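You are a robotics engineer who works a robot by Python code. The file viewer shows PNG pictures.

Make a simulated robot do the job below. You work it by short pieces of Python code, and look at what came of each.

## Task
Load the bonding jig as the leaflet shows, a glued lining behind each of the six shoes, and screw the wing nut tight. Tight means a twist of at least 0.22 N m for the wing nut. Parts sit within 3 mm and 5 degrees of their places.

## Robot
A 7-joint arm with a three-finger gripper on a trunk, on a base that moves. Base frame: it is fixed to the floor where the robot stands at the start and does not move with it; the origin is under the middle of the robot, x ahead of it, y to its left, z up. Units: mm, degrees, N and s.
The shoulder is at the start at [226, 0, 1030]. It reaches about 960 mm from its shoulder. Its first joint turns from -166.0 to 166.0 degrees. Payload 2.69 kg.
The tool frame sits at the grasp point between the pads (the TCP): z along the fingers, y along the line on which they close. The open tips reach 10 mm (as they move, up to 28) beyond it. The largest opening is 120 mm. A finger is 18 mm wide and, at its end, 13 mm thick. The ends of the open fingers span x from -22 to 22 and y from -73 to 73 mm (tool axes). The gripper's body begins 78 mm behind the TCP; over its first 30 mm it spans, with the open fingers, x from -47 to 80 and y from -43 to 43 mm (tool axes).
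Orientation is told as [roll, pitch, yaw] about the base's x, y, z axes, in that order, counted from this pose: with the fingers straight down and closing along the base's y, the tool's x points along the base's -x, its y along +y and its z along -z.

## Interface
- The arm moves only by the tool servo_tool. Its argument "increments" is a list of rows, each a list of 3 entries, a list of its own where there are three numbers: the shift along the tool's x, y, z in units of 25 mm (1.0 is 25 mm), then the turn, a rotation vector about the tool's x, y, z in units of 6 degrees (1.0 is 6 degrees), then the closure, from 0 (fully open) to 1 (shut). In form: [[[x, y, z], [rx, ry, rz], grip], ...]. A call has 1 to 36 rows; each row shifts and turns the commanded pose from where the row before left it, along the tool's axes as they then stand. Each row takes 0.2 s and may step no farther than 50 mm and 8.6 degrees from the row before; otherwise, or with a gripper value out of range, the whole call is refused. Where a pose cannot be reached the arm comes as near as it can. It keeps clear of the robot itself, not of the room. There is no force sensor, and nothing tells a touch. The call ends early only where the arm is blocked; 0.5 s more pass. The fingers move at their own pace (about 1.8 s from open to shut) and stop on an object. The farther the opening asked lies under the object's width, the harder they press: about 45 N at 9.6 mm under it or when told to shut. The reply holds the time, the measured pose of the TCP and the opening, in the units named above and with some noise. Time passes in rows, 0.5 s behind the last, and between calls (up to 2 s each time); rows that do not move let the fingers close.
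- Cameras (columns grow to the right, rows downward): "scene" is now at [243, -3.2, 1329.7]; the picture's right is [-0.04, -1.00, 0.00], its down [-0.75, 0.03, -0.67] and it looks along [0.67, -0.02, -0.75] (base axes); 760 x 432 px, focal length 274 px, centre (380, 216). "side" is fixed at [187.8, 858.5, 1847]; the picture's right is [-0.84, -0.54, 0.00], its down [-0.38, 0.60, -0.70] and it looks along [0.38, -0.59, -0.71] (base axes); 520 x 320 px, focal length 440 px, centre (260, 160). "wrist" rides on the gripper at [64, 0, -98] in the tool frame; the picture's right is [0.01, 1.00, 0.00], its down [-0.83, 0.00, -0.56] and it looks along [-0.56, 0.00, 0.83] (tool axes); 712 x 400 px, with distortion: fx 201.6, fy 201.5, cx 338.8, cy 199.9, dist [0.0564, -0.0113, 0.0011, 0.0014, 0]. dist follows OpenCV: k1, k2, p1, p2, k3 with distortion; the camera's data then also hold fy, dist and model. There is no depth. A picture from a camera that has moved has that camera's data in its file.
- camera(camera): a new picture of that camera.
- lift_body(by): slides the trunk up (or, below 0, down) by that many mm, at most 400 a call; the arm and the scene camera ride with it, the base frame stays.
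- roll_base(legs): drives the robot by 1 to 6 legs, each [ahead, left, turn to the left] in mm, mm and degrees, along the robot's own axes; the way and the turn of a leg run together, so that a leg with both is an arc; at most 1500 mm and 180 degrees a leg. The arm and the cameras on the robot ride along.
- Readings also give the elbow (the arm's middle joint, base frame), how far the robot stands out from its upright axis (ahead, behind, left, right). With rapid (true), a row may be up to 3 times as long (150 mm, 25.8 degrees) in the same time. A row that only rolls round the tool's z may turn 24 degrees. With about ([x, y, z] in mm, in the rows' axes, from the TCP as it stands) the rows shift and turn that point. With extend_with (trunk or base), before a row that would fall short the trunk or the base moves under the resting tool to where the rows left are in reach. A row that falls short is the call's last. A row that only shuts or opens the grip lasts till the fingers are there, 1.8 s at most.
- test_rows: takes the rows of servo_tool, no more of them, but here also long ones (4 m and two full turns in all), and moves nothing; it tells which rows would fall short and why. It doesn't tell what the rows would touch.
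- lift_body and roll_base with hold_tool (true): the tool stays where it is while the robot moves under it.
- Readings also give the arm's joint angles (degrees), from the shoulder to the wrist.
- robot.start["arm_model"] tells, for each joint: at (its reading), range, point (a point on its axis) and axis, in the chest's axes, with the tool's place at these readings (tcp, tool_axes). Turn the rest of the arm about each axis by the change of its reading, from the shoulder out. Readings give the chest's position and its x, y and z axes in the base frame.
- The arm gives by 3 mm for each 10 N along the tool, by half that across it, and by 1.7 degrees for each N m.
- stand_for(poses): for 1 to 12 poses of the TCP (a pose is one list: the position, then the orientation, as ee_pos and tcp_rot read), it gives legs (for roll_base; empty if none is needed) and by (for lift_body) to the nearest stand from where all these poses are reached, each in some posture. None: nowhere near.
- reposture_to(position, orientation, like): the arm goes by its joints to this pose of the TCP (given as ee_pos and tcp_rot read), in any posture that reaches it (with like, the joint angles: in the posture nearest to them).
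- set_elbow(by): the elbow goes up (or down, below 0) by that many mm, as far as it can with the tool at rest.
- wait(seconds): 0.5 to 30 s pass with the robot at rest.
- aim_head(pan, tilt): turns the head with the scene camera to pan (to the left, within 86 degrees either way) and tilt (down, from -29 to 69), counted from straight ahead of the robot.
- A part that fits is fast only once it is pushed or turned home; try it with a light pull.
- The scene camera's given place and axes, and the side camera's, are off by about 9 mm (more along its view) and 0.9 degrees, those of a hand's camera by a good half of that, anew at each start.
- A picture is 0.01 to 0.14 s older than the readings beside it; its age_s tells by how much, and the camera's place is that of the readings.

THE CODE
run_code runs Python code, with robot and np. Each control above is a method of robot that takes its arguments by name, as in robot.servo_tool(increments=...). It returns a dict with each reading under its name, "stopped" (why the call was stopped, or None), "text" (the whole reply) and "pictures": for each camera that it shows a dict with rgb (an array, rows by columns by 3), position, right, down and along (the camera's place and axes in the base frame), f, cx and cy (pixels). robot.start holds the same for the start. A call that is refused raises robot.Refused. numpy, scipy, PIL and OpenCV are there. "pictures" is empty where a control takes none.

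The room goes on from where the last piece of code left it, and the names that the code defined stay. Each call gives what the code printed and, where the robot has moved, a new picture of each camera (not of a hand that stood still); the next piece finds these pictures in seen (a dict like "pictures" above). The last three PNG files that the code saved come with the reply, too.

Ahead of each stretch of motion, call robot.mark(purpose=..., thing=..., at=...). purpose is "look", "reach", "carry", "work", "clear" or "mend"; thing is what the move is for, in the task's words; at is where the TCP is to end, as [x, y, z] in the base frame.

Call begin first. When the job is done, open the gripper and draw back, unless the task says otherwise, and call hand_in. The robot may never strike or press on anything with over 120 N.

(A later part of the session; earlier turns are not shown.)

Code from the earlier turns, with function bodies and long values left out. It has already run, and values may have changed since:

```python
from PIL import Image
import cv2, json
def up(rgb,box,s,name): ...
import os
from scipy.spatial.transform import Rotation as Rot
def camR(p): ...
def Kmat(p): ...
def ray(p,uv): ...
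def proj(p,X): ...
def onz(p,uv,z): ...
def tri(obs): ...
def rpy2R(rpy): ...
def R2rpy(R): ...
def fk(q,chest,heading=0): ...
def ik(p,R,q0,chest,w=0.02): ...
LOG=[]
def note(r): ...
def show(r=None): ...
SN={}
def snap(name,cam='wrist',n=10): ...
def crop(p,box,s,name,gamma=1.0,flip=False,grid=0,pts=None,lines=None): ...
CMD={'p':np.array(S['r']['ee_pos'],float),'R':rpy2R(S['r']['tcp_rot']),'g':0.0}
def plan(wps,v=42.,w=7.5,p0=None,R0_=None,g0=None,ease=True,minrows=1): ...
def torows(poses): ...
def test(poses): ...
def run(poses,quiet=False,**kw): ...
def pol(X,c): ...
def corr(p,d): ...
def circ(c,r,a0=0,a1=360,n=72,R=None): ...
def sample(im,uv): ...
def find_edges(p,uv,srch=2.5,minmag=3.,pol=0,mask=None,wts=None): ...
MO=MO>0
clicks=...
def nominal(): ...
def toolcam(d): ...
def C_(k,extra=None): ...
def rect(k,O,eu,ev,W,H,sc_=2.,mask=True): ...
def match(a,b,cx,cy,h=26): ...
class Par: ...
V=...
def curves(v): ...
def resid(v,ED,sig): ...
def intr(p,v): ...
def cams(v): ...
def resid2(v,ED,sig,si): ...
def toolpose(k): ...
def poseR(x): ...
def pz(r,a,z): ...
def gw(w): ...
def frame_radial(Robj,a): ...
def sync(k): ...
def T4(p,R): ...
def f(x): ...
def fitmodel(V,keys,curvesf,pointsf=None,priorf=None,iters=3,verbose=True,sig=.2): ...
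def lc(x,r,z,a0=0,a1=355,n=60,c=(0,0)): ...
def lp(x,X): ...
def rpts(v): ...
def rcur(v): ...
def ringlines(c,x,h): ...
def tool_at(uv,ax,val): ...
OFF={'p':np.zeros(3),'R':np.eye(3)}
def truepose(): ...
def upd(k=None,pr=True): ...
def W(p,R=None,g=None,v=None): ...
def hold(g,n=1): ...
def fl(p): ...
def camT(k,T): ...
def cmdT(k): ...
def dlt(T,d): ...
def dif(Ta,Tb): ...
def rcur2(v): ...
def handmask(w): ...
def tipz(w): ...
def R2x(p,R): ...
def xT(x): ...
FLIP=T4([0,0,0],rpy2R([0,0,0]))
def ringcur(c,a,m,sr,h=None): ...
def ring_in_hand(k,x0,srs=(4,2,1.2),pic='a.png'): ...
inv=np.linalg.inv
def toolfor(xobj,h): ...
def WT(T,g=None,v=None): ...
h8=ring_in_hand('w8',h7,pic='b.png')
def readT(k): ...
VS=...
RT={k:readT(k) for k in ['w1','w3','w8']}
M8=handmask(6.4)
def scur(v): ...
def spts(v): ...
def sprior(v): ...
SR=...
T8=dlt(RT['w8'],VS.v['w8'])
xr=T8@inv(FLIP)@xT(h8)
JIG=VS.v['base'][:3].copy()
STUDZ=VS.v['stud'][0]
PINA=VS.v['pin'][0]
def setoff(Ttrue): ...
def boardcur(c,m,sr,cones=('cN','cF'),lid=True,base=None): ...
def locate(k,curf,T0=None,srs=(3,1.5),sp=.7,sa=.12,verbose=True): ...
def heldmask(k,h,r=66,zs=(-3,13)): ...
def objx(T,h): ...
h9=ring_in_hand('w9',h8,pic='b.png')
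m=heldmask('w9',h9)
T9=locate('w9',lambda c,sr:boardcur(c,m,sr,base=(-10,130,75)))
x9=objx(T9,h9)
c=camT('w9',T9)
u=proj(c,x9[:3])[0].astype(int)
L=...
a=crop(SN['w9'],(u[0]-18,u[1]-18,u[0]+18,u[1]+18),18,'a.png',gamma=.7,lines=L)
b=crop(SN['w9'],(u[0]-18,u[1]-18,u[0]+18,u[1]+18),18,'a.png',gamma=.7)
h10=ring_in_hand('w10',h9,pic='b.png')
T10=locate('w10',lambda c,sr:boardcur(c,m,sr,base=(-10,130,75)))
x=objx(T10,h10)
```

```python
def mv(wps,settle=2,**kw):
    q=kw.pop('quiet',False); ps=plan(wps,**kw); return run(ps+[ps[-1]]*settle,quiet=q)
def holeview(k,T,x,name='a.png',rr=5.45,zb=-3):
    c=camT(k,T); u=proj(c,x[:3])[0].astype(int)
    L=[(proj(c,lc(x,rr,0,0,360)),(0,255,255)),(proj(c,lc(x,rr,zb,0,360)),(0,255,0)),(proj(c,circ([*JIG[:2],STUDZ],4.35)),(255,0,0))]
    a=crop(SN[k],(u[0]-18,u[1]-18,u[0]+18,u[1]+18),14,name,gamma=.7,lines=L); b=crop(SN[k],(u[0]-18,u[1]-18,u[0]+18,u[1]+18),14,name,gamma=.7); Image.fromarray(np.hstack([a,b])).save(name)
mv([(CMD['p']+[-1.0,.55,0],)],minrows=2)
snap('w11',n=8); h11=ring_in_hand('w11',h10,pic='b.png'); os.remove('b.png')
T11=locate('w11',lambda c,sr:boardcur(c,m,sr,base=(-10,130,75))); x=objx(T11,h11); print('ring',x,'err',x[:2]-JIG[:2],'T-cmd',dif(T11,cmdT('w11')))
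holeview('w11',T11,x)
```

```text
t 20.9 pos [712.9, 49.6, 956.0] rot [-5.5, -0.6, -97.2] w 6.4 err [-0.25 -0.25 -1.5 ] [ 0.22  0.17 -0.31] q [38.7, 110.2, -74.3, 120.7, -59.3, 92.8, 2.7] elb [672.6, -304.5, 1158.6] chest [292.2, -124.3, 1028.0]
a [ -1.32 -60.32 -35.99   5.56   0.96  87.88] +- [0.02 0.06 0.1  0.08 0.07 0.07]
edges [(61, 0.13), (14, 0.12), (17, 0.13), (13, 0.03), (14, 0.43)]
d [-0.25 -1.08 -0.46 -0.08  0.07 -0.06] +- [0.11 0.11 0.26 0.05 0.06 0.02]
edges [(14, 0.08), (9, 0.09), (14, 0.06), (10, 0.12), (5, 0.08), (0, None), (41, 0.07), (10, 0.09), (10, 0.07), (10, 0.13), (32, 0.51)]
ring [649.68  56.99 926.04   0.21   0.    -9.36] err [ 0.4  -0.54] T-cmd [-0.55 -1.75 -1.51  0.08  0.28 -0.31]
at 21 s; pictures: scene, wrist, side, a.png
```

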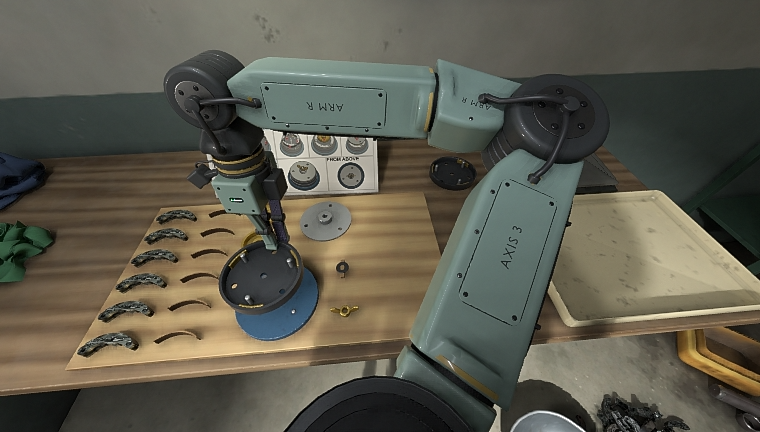

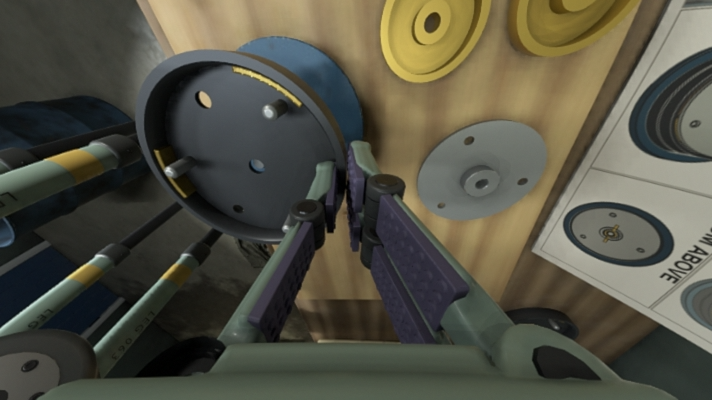

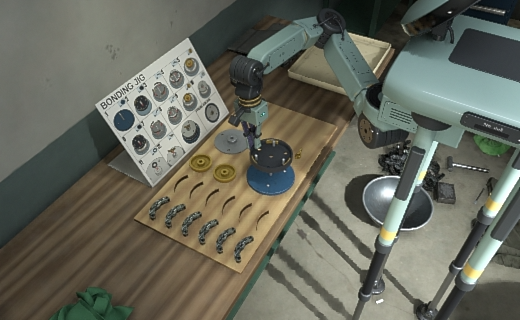

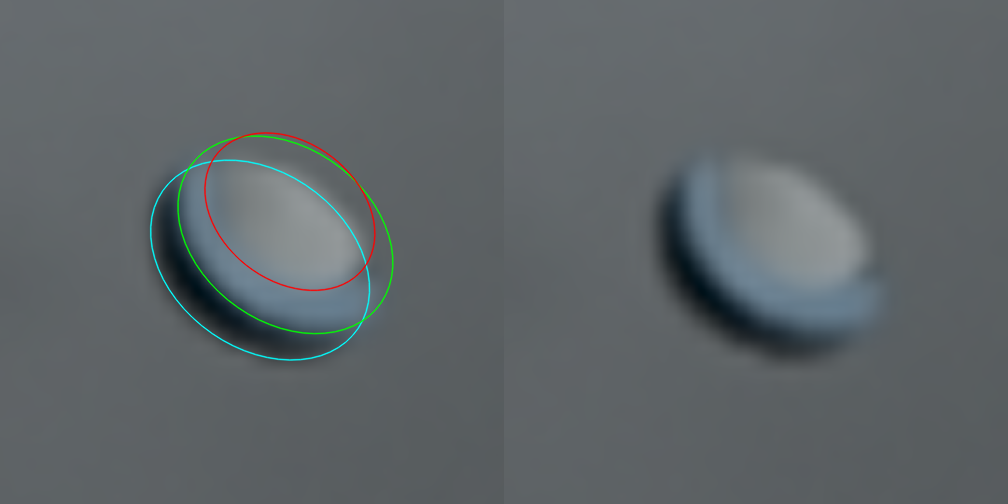

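```python
mv([(CMD['p']+[-.35,.5,-1.5],None,None,3),(CMD['p']+[-.35,.5,-13],)],v=5,settle=1)
snap('w12',n=8); h12=ring_in_hand('w12',h11,pic='b.png')
T12=locate('w12',lambda c,sr:boardcur(c,m,sr,base=(-10,130,75))); x=objx(T12,h12); print('ring',x,'err',x[:2]-JIG[:2],'T-cmd',dif(T12,cmdT('w12')))
```

```text
t 22.2 pos [710.8, 50.7, 943.6] rot [-5.5, -0.6, -97.1] w 6.4 err [-2.    0.35 -0.9 ] [ 0.22  0.17 -0.21] q [38.5, 109.5, -75.7, 121.6, -60.6, 91.7, 3.1] elb [673.3, -304.2, 1157.3] chest [292.2, -124.3, 1028.0]
a [ -1.3  -60.19 -35.83   5.66   1.03  87.98] +- [0.02 0.09 0.14 0.09 0.08 0.08]
edges [(61, 0.11), (14, 0.11), (7, 0.31), (11, 0.03), (11, 0.35)]
d [ 0.71 -1.11 -0.43 -0.13  0.07 -0.1 ] +- [0.09 0.09 0.23 0.04 0.06 0.02]
edges [(14, 0.06), (9, 0.08), (14, 0.15), (10, 0.06), (5, 0.04), (0, None), (39, 0.06), (10, 0.06), (10, 0.1), (8, 0.09), (31, 0.7)]
ring [649.14  58.26 913.55   0.25  -0.14  -9.25] err [-0.14  0.74] T-cmd [-0.89 -0.91 -1.1   0.07  0.24 -0.3 ]
at 22 s; pictures: scene, wrist, side, b.png
```

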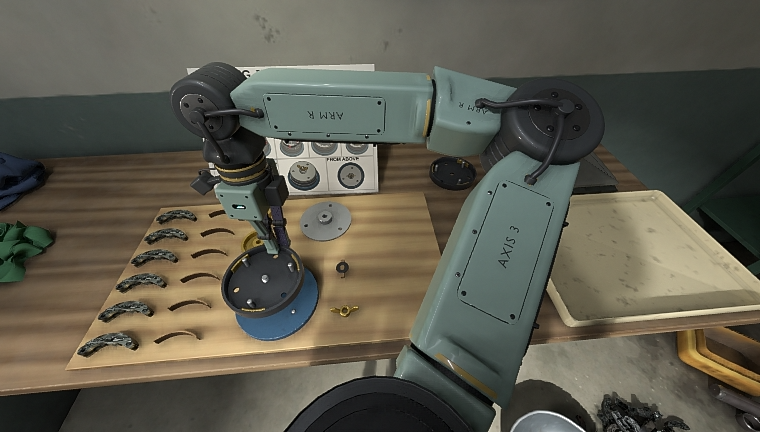

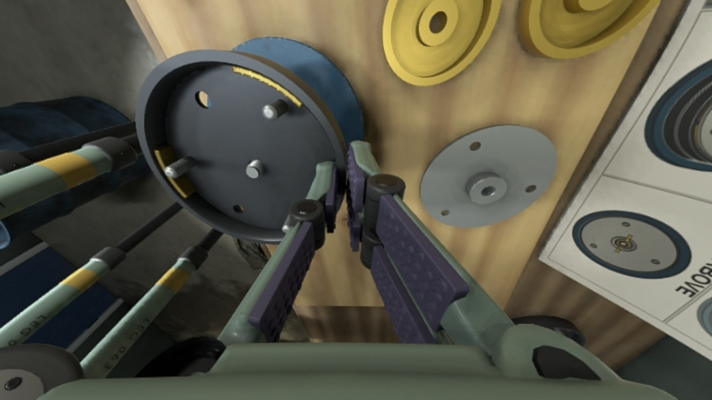

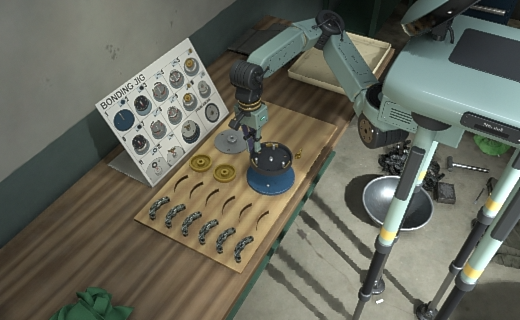

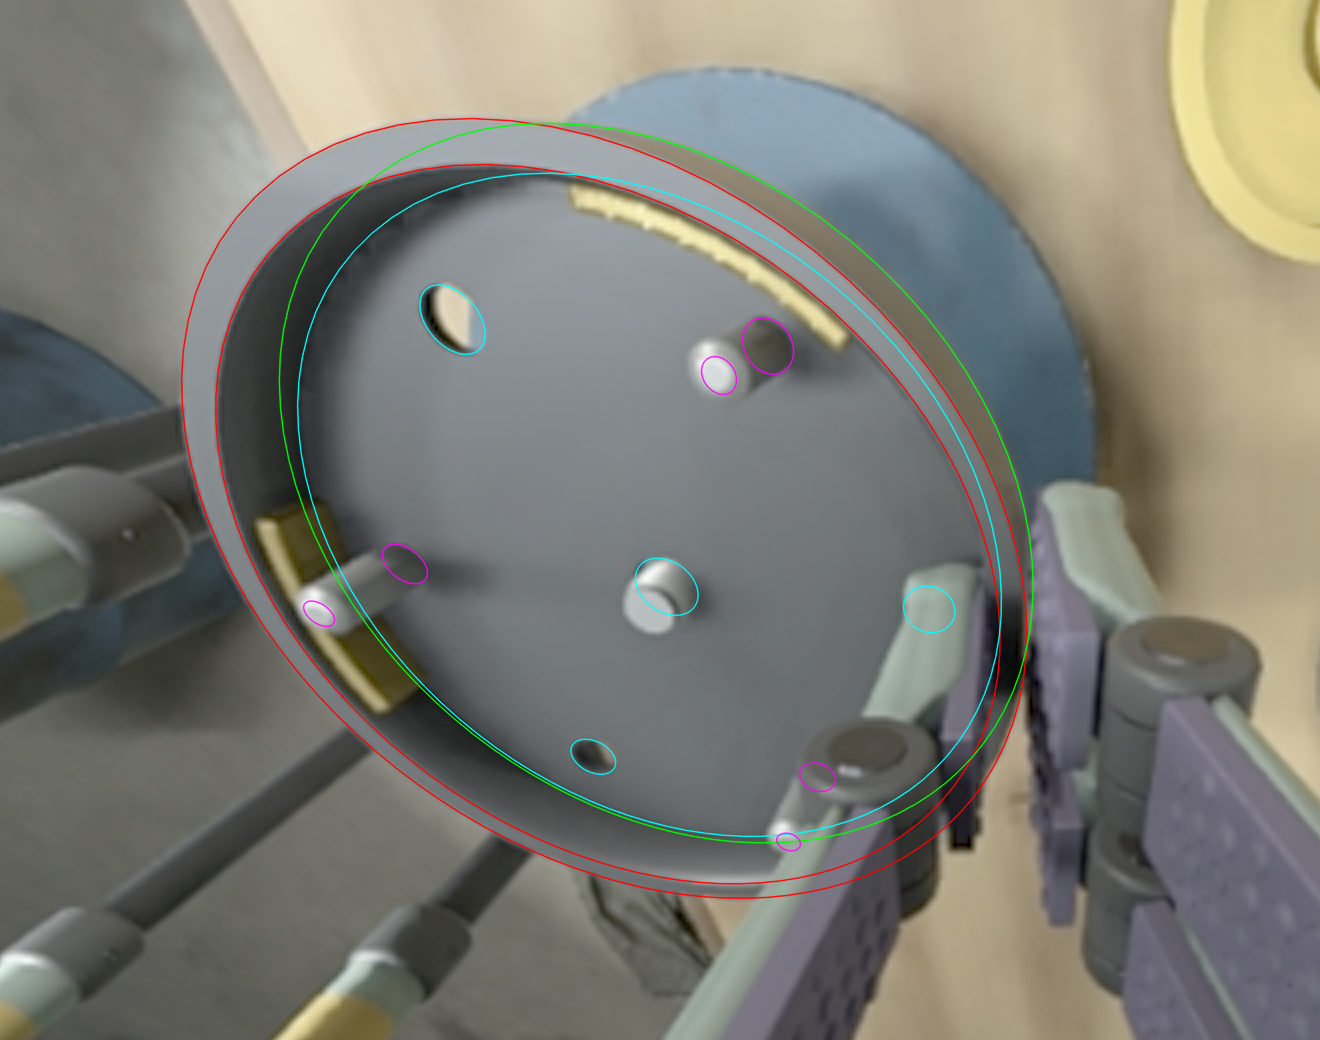

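```python
mv([(CMD['p']+[.1,-.6,-58],)],v=13,settle=1)
snap('w13',n=8); h13=ring_in_hand('w13',h11,pic='b.png')
T13=locate('w13',lambda c,sr:boardcur(c,m,sr,base=(-10,130,75))); x=objx(T13,h13); print('ring',x,'err',x[:2]-JIG[:2],'T-cmd',dif(T13,cmdT('w13')))
c=camT('w13',T13)
crop(SN['w13'],(120,30,400,260),5,'b.png',gamma=.6,lines=[(proj(c,circ(JIG+pz(46.45,PINA+a,2),3.3)),(255,0,0)) for a in (120,240)]+[(proj(c,circ([*JIG[:2],STUDZ],4.35)),(255,0,0))]);
```

```text
t 24.0 pos [710.6, 49.7, 888.3] rot [-5.5, -0.7, -97.2] w 6.4 err [-2.3  -0.05  1.8 ] [ 0.12  0.18 -0.31] q [38.2, 106.1, -82.5, 125.1, -67.1, 86.9, 4.4] elb [686.0, -310.4, 1133.0] chest [292.3, -124.3, 1028.0]
a [ -1.48 -60.11 -35.77   5.7    1.1   88.  ] +- [0.02 0.06 0.1  0.07 0.06 0.09]
edges [(63, 0.09), (14, 0.14), (15, 0.44), (14, 0.19), (13, 0.19)]
d [ 0.32 -0.7  -0.73 -0.    0.24 -0.14] +- [0.08 0.04 0.11 0.05 0.05 0.02]
edges [(11, 0.19), (6, 0.13), (6, 0.19), (4, 0.42), (0, None), (0, None), (36, 0.06), (10, 0.03), (10, 0.17), (0, None), (30, 0.53)]
ring [648.44  57.51 857.4    0.37   0.01  -9.35] err [-0.84 -0.02] T-cmd [-1.72 -1.4   0.47  0.13  0.44 -0.42]
at 24 s; pictures: scene, wrist, side, b.png
```

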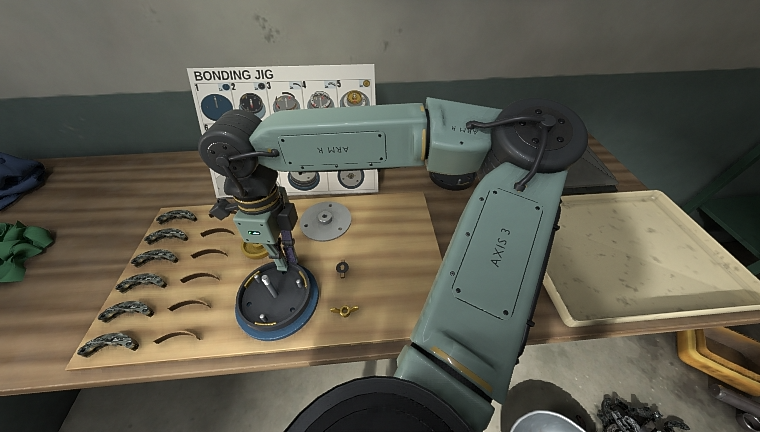

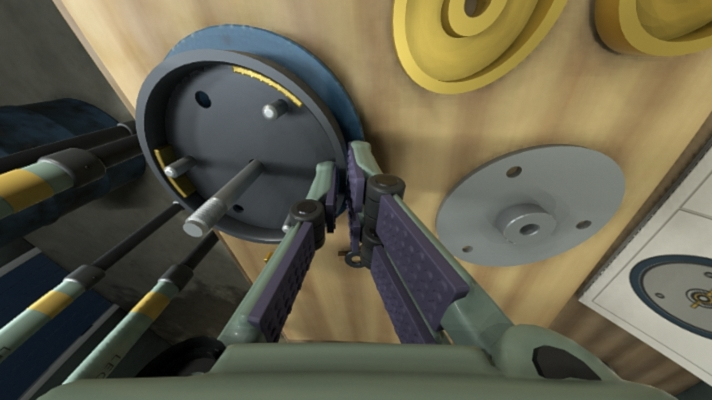

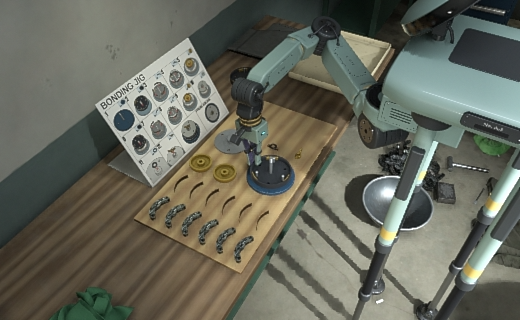

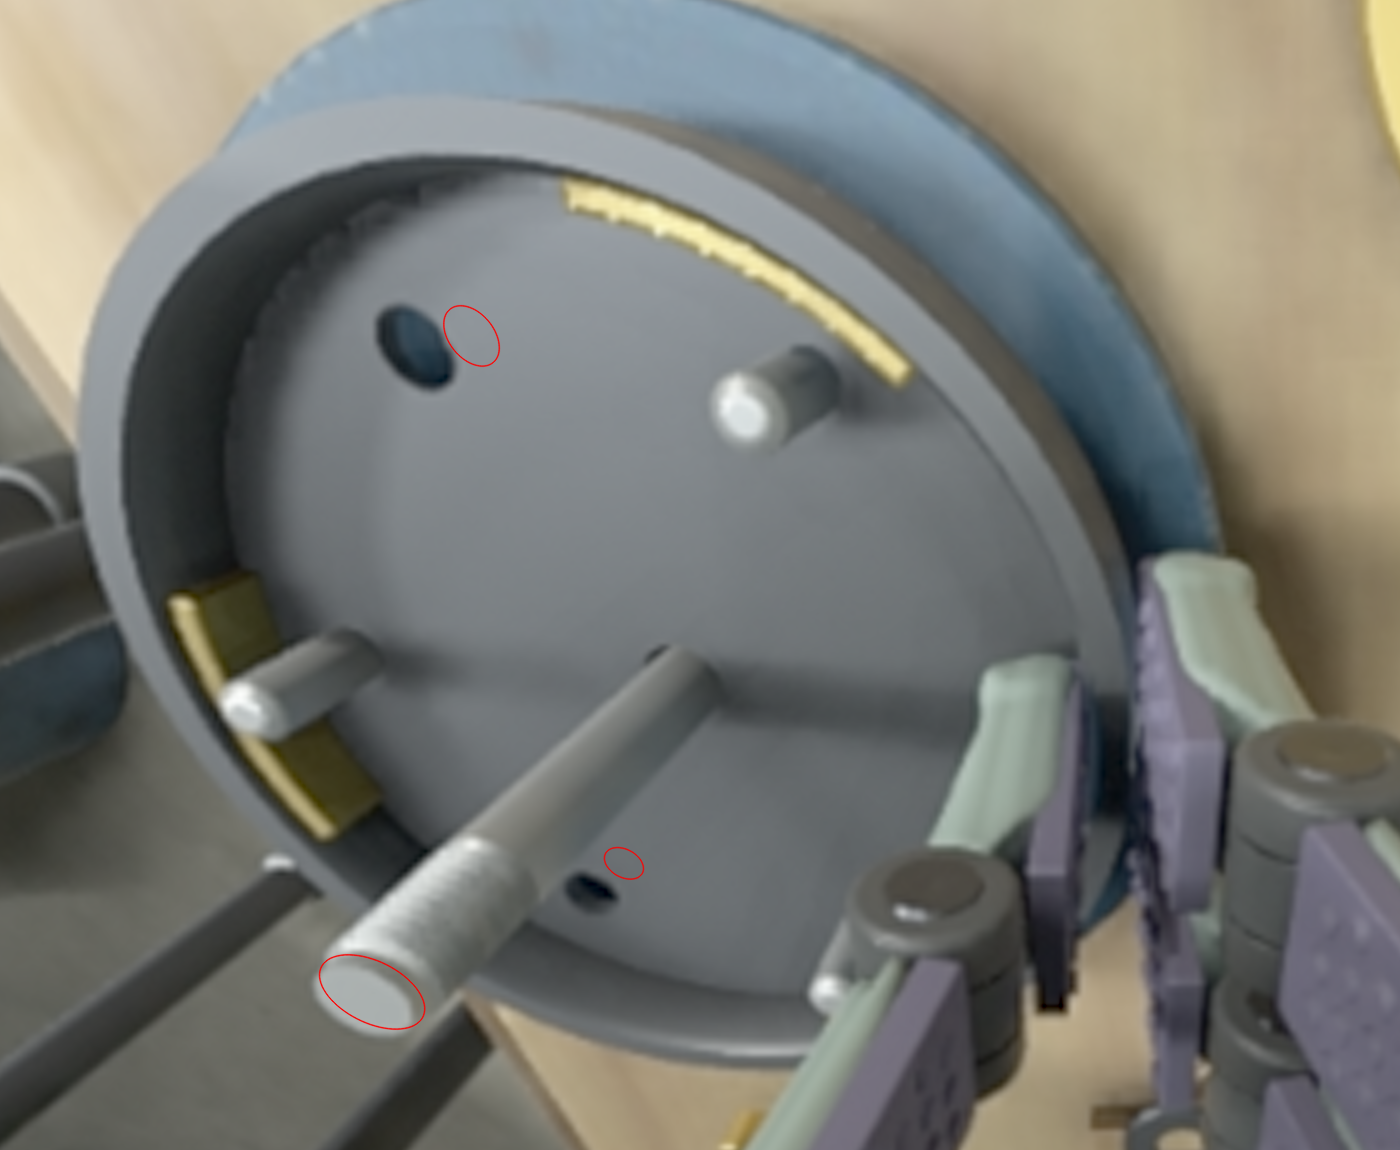

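```python
mv([(CMD['p']+[.6,0,-9.0],)],v=4,settle=2)
snap('w14',n=8); h14=ring_in_hand('w14',h13,pic='b.png')
T14=locate('w14',lambda c,sr:boardcur(c,m,sr,base=(-10,130,75))); x=objx(T14,h14); print('ring',x,'err',x[:2]-JIG[:2],'T-cmd',dif(T14,cmdT('w14')))
c=camT('w14',T14)
crop(SN['w14'],(120,30,400,260),5,'b.png',gamma=.6,lines=[(proj(c,circ(JIG+pz(46.45,PINA+a,2),3.3)),(255,0,0)) for a in (120,240)]+[(proj(c,circ([*JIG[:2],STUDZ],4.35)),(255,0,0))]);
```

```text
t 25.5 pos [711.7, 50.2, 879.7] rot [-5.5, -0.8, -97.2] w 6.4 err [-1.8   0.45  2.2 ] [ 0.02  0.2  -0.31] q [37.9, 105.7, -83.6, 125.2, -68.0, 86.4, 4.5] elb [686.1, -311.0, 1128.3] chest [291.9, -124.4, 1028.1]
a [ -1.21 -60.22 -35.46   5.29   0.88  88.14] +- [0.02 0.06 0.1  0.07 0.06 0.09]
edges [(60, 0.09), (14, 0.11), (15, 0.33), (11, 0.12), (8, 0.17)]
d [ 0.11 -0.88 -0.66 -0.22  0.21 -0.22] +- [0.08 0.04 0.15 0.05 0.07 0.02]
edges [(11, 0.24), (6, 0.14), (6, 0.55), (1, 0.48), (0, None), (0, None), (35, 0.06), (10, 0.11), (10, 0.22), (0, None), (29, 0.32)]
ring [648.88  57.84 849.7   -0.14   0.47  -9.29] err [-0.4   0.32] T-cmd [-1.77 -0.73  1.48 -0.22  0.47 -0.5 ]
at 26 s; pictures: scene, wrist, side, b.png
```

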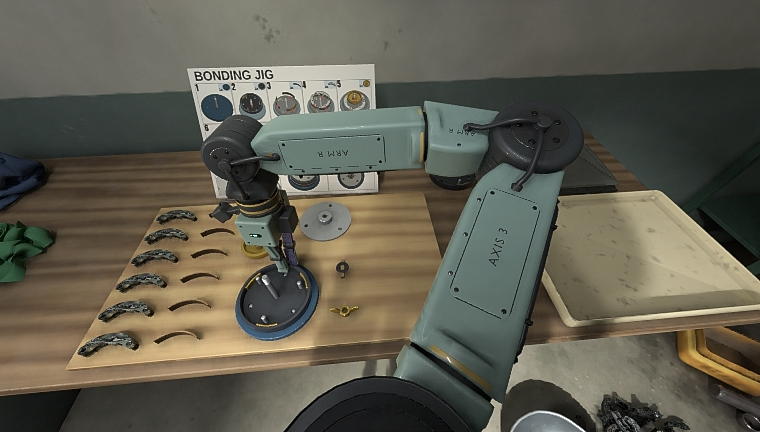

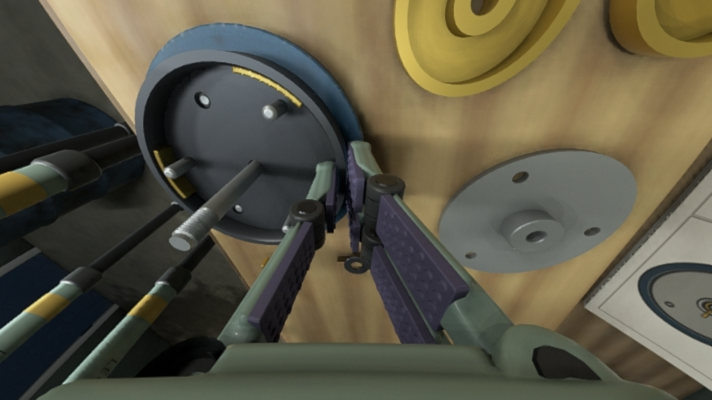

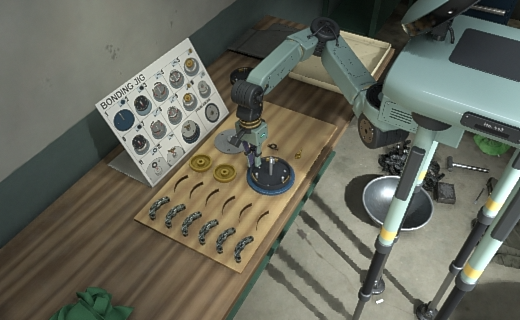

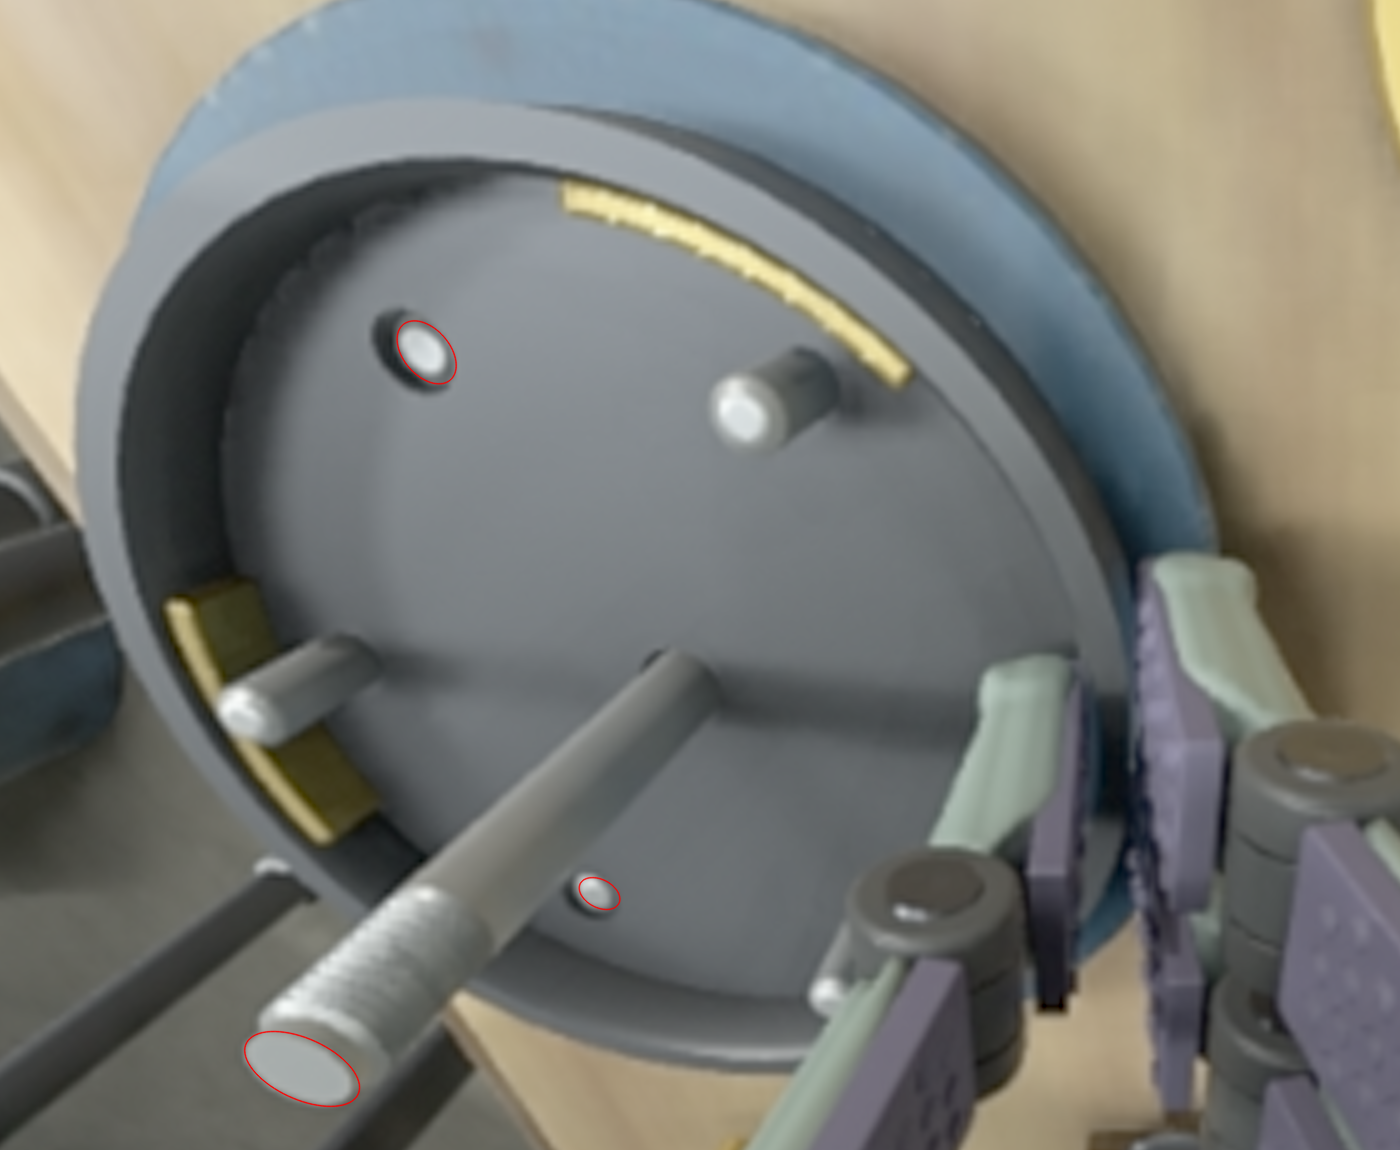

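```python
snap('s14','scene',n=16)
# stops, in the ring's own frame, from the in-hand and lying pictures
def ringframe_at(c,x,uv,z):
    R=poseR(x); d=ray(c,uv)@R; o=R.T@(c['position']-x[:3]); X=o+d*((z-o[2])/d[:,2])[:,None]; return pol(X,[0,0])
c=camT('w14',FLIP)
crop(SN['w14'],(145,55,315,210),8,'a.png',gamma=.6,grid=5)
crop(SN['w1'],(355,100,520,275),7,'b.png',gamma=.7,grid=10)
crop(SN['s14'],(70,200,250,365),7,'c.png',gamma=.7,grid=10);
```

```text
at 26 s; pictures: a.png, b.png, c.png
```

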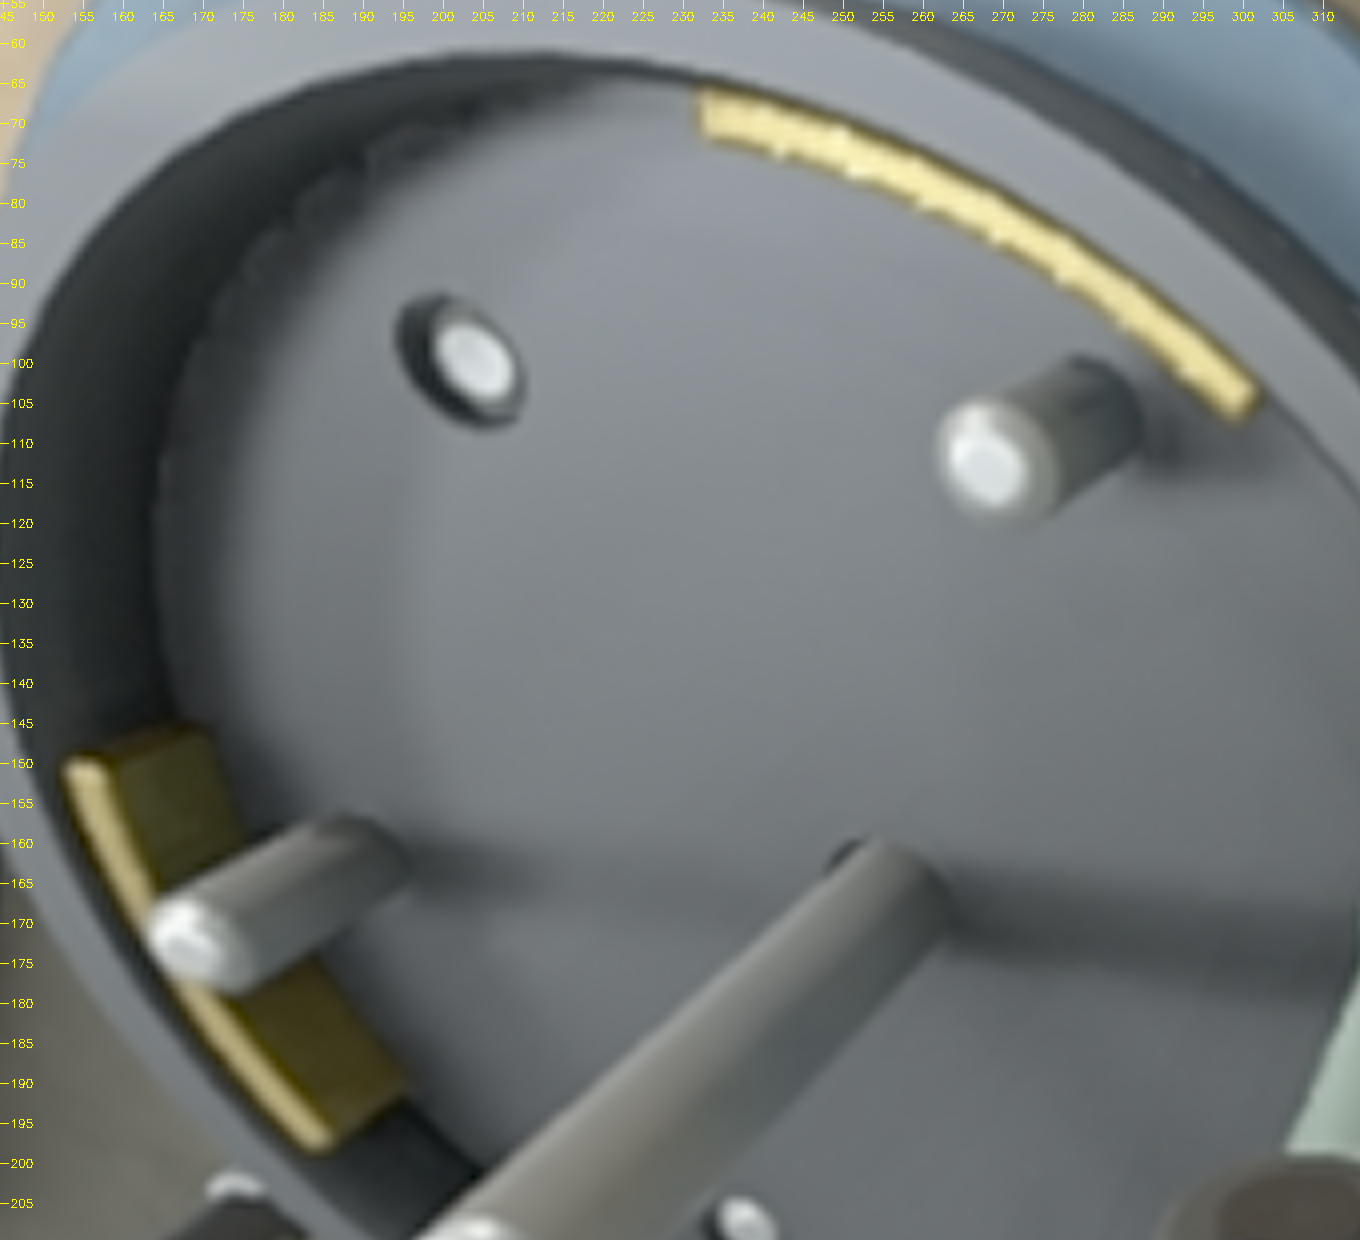

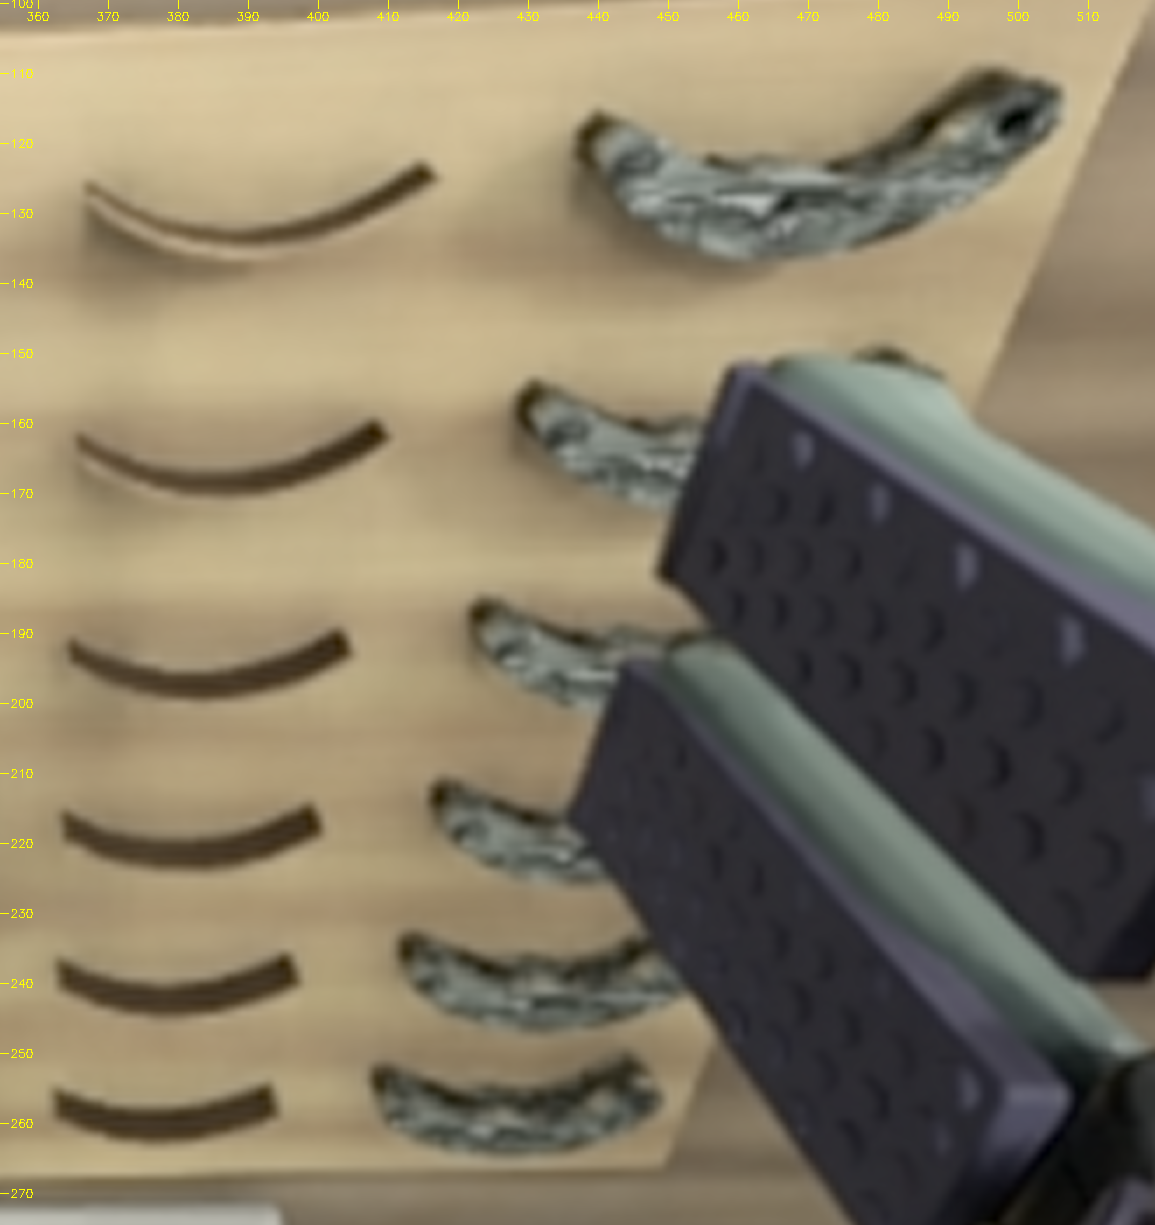

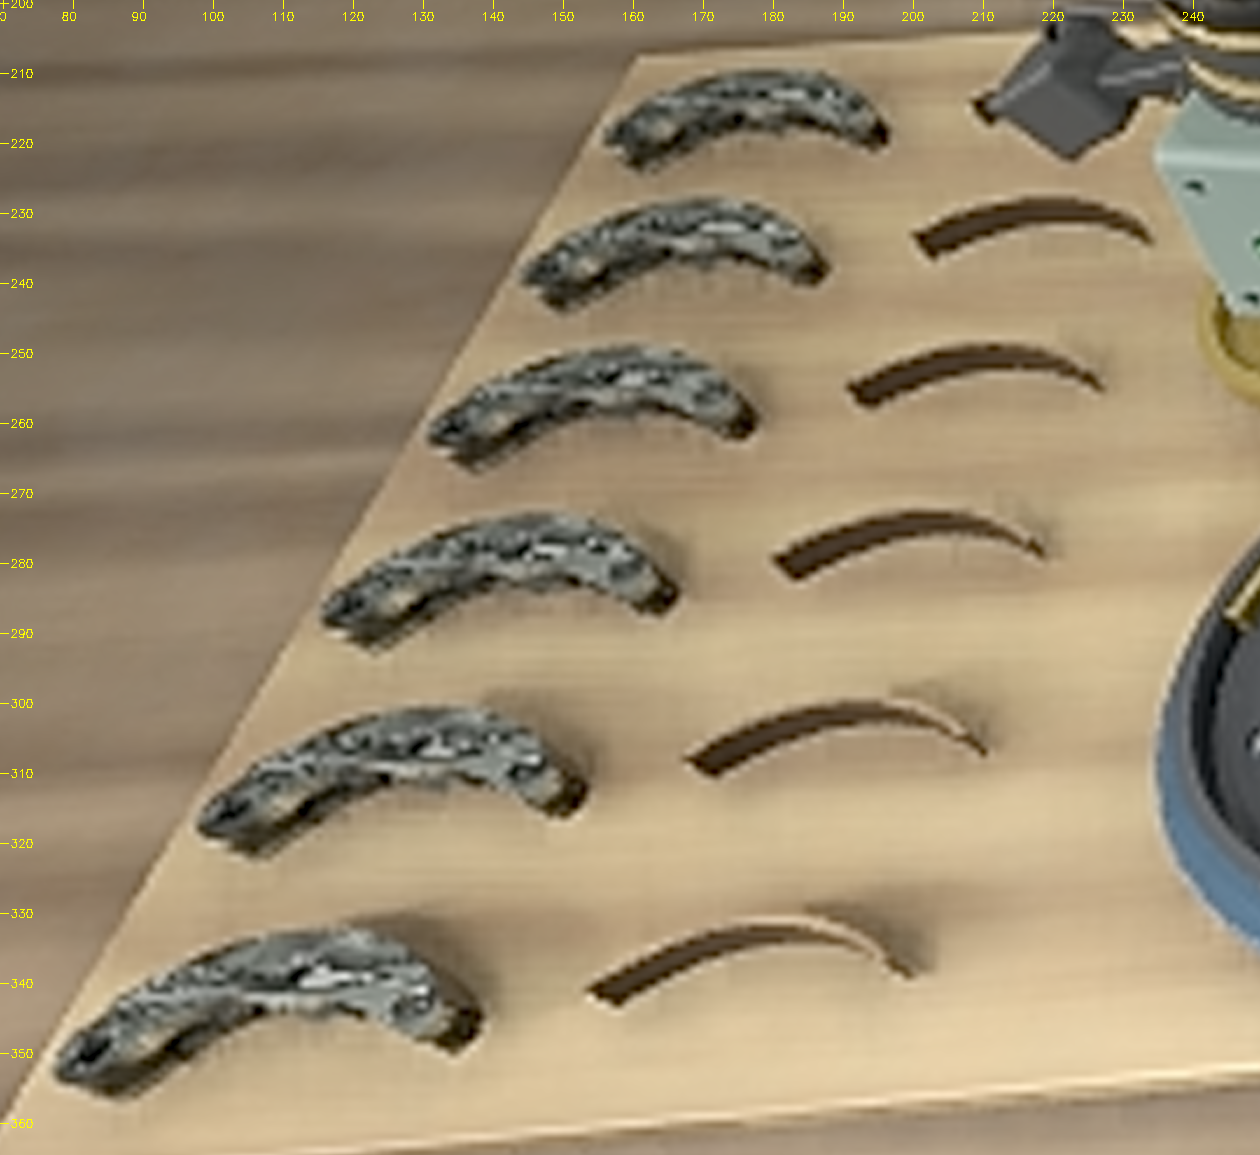

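```python
print('stop bottom inner',ringframe_at(c,h14,[(170,146),(196.5,190.5)],0),'wall foot',ringframe_at(c,h14,[(163.8,120),(165,135),(167,105),(203,200),(176,85)],0))
for z in (9,10,11): print(z,'top inner/outer',ringframe_at(c,h14,[(157.5,150.3),(152.3,149.8),(186.8,197.3),(184,199.5),(232,71.5),(232,65.5),(299.3,108),(302.5,104)],z).tolist())
w1t=camT('w1',dlt(RT['w1'],VS.v['w1'])); s14=C_('s14')
# inner face corners: (bottom -y end, top -y end, bottom +y end, top +y end) and mid top/bottom
cl={0:[(367.3,125.2),(367.3,127.3),(415,122.3),(417,125)],1:[(365.8,161),(365.8,163.7),(408.5,159),(410.3,162.3)],2:[(364.6,190.6),(364.8,194),(403.4,189.2),(405,193.2)],3:[(363.8,215.5),(364,219.2),(399.2,214),(400.6,218.5)],4:[(363,236.3),(363.2,240.3),(396,235.6),(397.4,240)],5:[(362.4,255),(362.6,259),(393.3,254.3),(394.4,258.6)]}
for i in cl:
    b=onz(w1t,[cl[i][0],cl[i][2]],833.5); t=onz(w1t,[cl[i][1],cl[i][3]],843.5); print(i,b.round(1).tolist(),t.round(1).tolist(),np.linalg.norm(b[0]-b[1]).round(1))
print(onz(w1t,[(388,132),(388,135),(388,137.3)],843.5),onz(w1t,[(388,132)],833.5))
```

```text
stop bottom inner [[  56.92  169.74]
 [  56.95 -154.29]] wall foot [[  58.66  152.62]
 [  58.56  162.66]
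 [  58.24  141.94]
 [  59.65 -145.85]
 [  58.8   127.17]]
9 top inner/outer [[57.658513496164296, 169.53471002646404], [60.88151256268506, 170.05149607674477], [58.18642609327038, -154.4280218650413], [61.86914809285366, -153.72199556237865], [56.14742054081354, 86.34979462013058], [58.65181061880229, 85.80381270615771], [55.20790087727453, 49.11778692411564], [57.98906350411249, 49.03690958379035]]
10 top inner/outer [[56.69635354870347, 168.8724837393339], [59.8853585798601, 169.42859717215916], [56.92046505554495, -154.68447344061536], [60.56820452052969, -153.95408230678186], [56.25993989976473, 85.79771665133771], [58.74766147180686, 85.2806690393441], [55.53266320593673, 49.04400885258329], [58.2898862273519, 48.9677339974571]]
11 top inner/outer [[55.74202842183326, 168.18748816488664], [58.896521528918136, 168.78470381977993], [55.65569621998859, -154.95258625379196], [59.26829836910421, -154.19635369092677], [56.37766154515665, 85.24789338578104], [58.84839377732089, 84.75927298315234], [55.8575165422155, 48.97108881090963], [58.59079304567718, 48.89926884721121]]
0 [[581.6, 180.5, 833.5], [577.7, 250.2, 833.5]] [[582.1, 179.4, 843.5], [579.1, 250.2, 843.5]] 69.8
1 [[638.3, 183.2, 833.5], [634.8, 252.6, 833.5]] [[638.7, 182.1, 843.5], [636.2, 252.9, 843.5]] 69.5
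2 [[695.6, 185.8, 833.5], [692.3, 255.2, 833.5]] [[696.6, 185.1, 843.5], [694.5, 255.7, 843.5]] 69.5
3 [[753.0, 188.7, 833.5], [748.7, 257.5, 833.5]] [[754.2, 188.1, 843.5], [751.9, 258.1, 843.5]] 68.9
4 [[809.1, 191.2, 833.5], [806.3, 260.6, 833.5]] [[810.8, 190.7, 843.5], [809.1, 261.5, 843.5]] 69.4
5 [[867.2, 194.0, 833.5], [864.0, 263.7, 833.5]] [[868.8, 193.5, 843.5], [866.4, 264.2, 843.5]] 69.7
[[588.74 210.33 843.5 ]
 [593.08 210.98 843.5 ]
 [596.45 211.49 843.5 ]] [[591.48 212.77 833.5 ]]
at 26 s; pictures: none, as the robot has not moved
```

```python
BZ=833.5; DEL=7.2
setoff(T14); OFF['p']=np.array([-1.2,-.8,0.]); OFF['R']=Rot.from_rotvec(np.radians([0,.25,-.3])).as_matrix()
robot.mark(purpose='clear',thing='first ring',at=[712,50,915])
run(hold(gw(19)),quiet=True)
LIN=[np.array([593.1,216.0])+57.15*i*np.array([np.cos(np.radians(2.72)),np.sin(np.radians(2.72))]) for i in range(6)]
p0=CMD['p'].copy()
robot.mark(purpose='reach',thing='lining 1',at=[593,216,868])
mv([(p0+[0,0,30],None,gw(19),18),W([700,125,925],[0,0,-93]),W([600,210,905],[0,0,-87.3]),W([*LIN[0],888],[0,0,-87.3],None,18)],v=38)
snap('w15',n=16);snap('s15','scene')
crop(SN['w15'],(230,30,480,250),5,'a.png',gamma=.8,grid=10); crop(SN['w15'],(330,220,560,345),5,'b.png',gamma=.7,grid=10);
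```

```text
t 29.0 pos [592.0, 213.6, 888.1] rot [0.2, 0.0, -87.1] w 18.8 err [-2.3 -3.2  0.1] [ 0.01  0.05 -0.1 ] q [4.8, 108.6, -84.3, 123.0, -71.4, 84.6, 25.4] elb [734.6, -118.2, 1147.6] chest [292.1, -124.4, 1028.9]
at 29 s; pictures: scene, wrist, side, a.png, b.png
```

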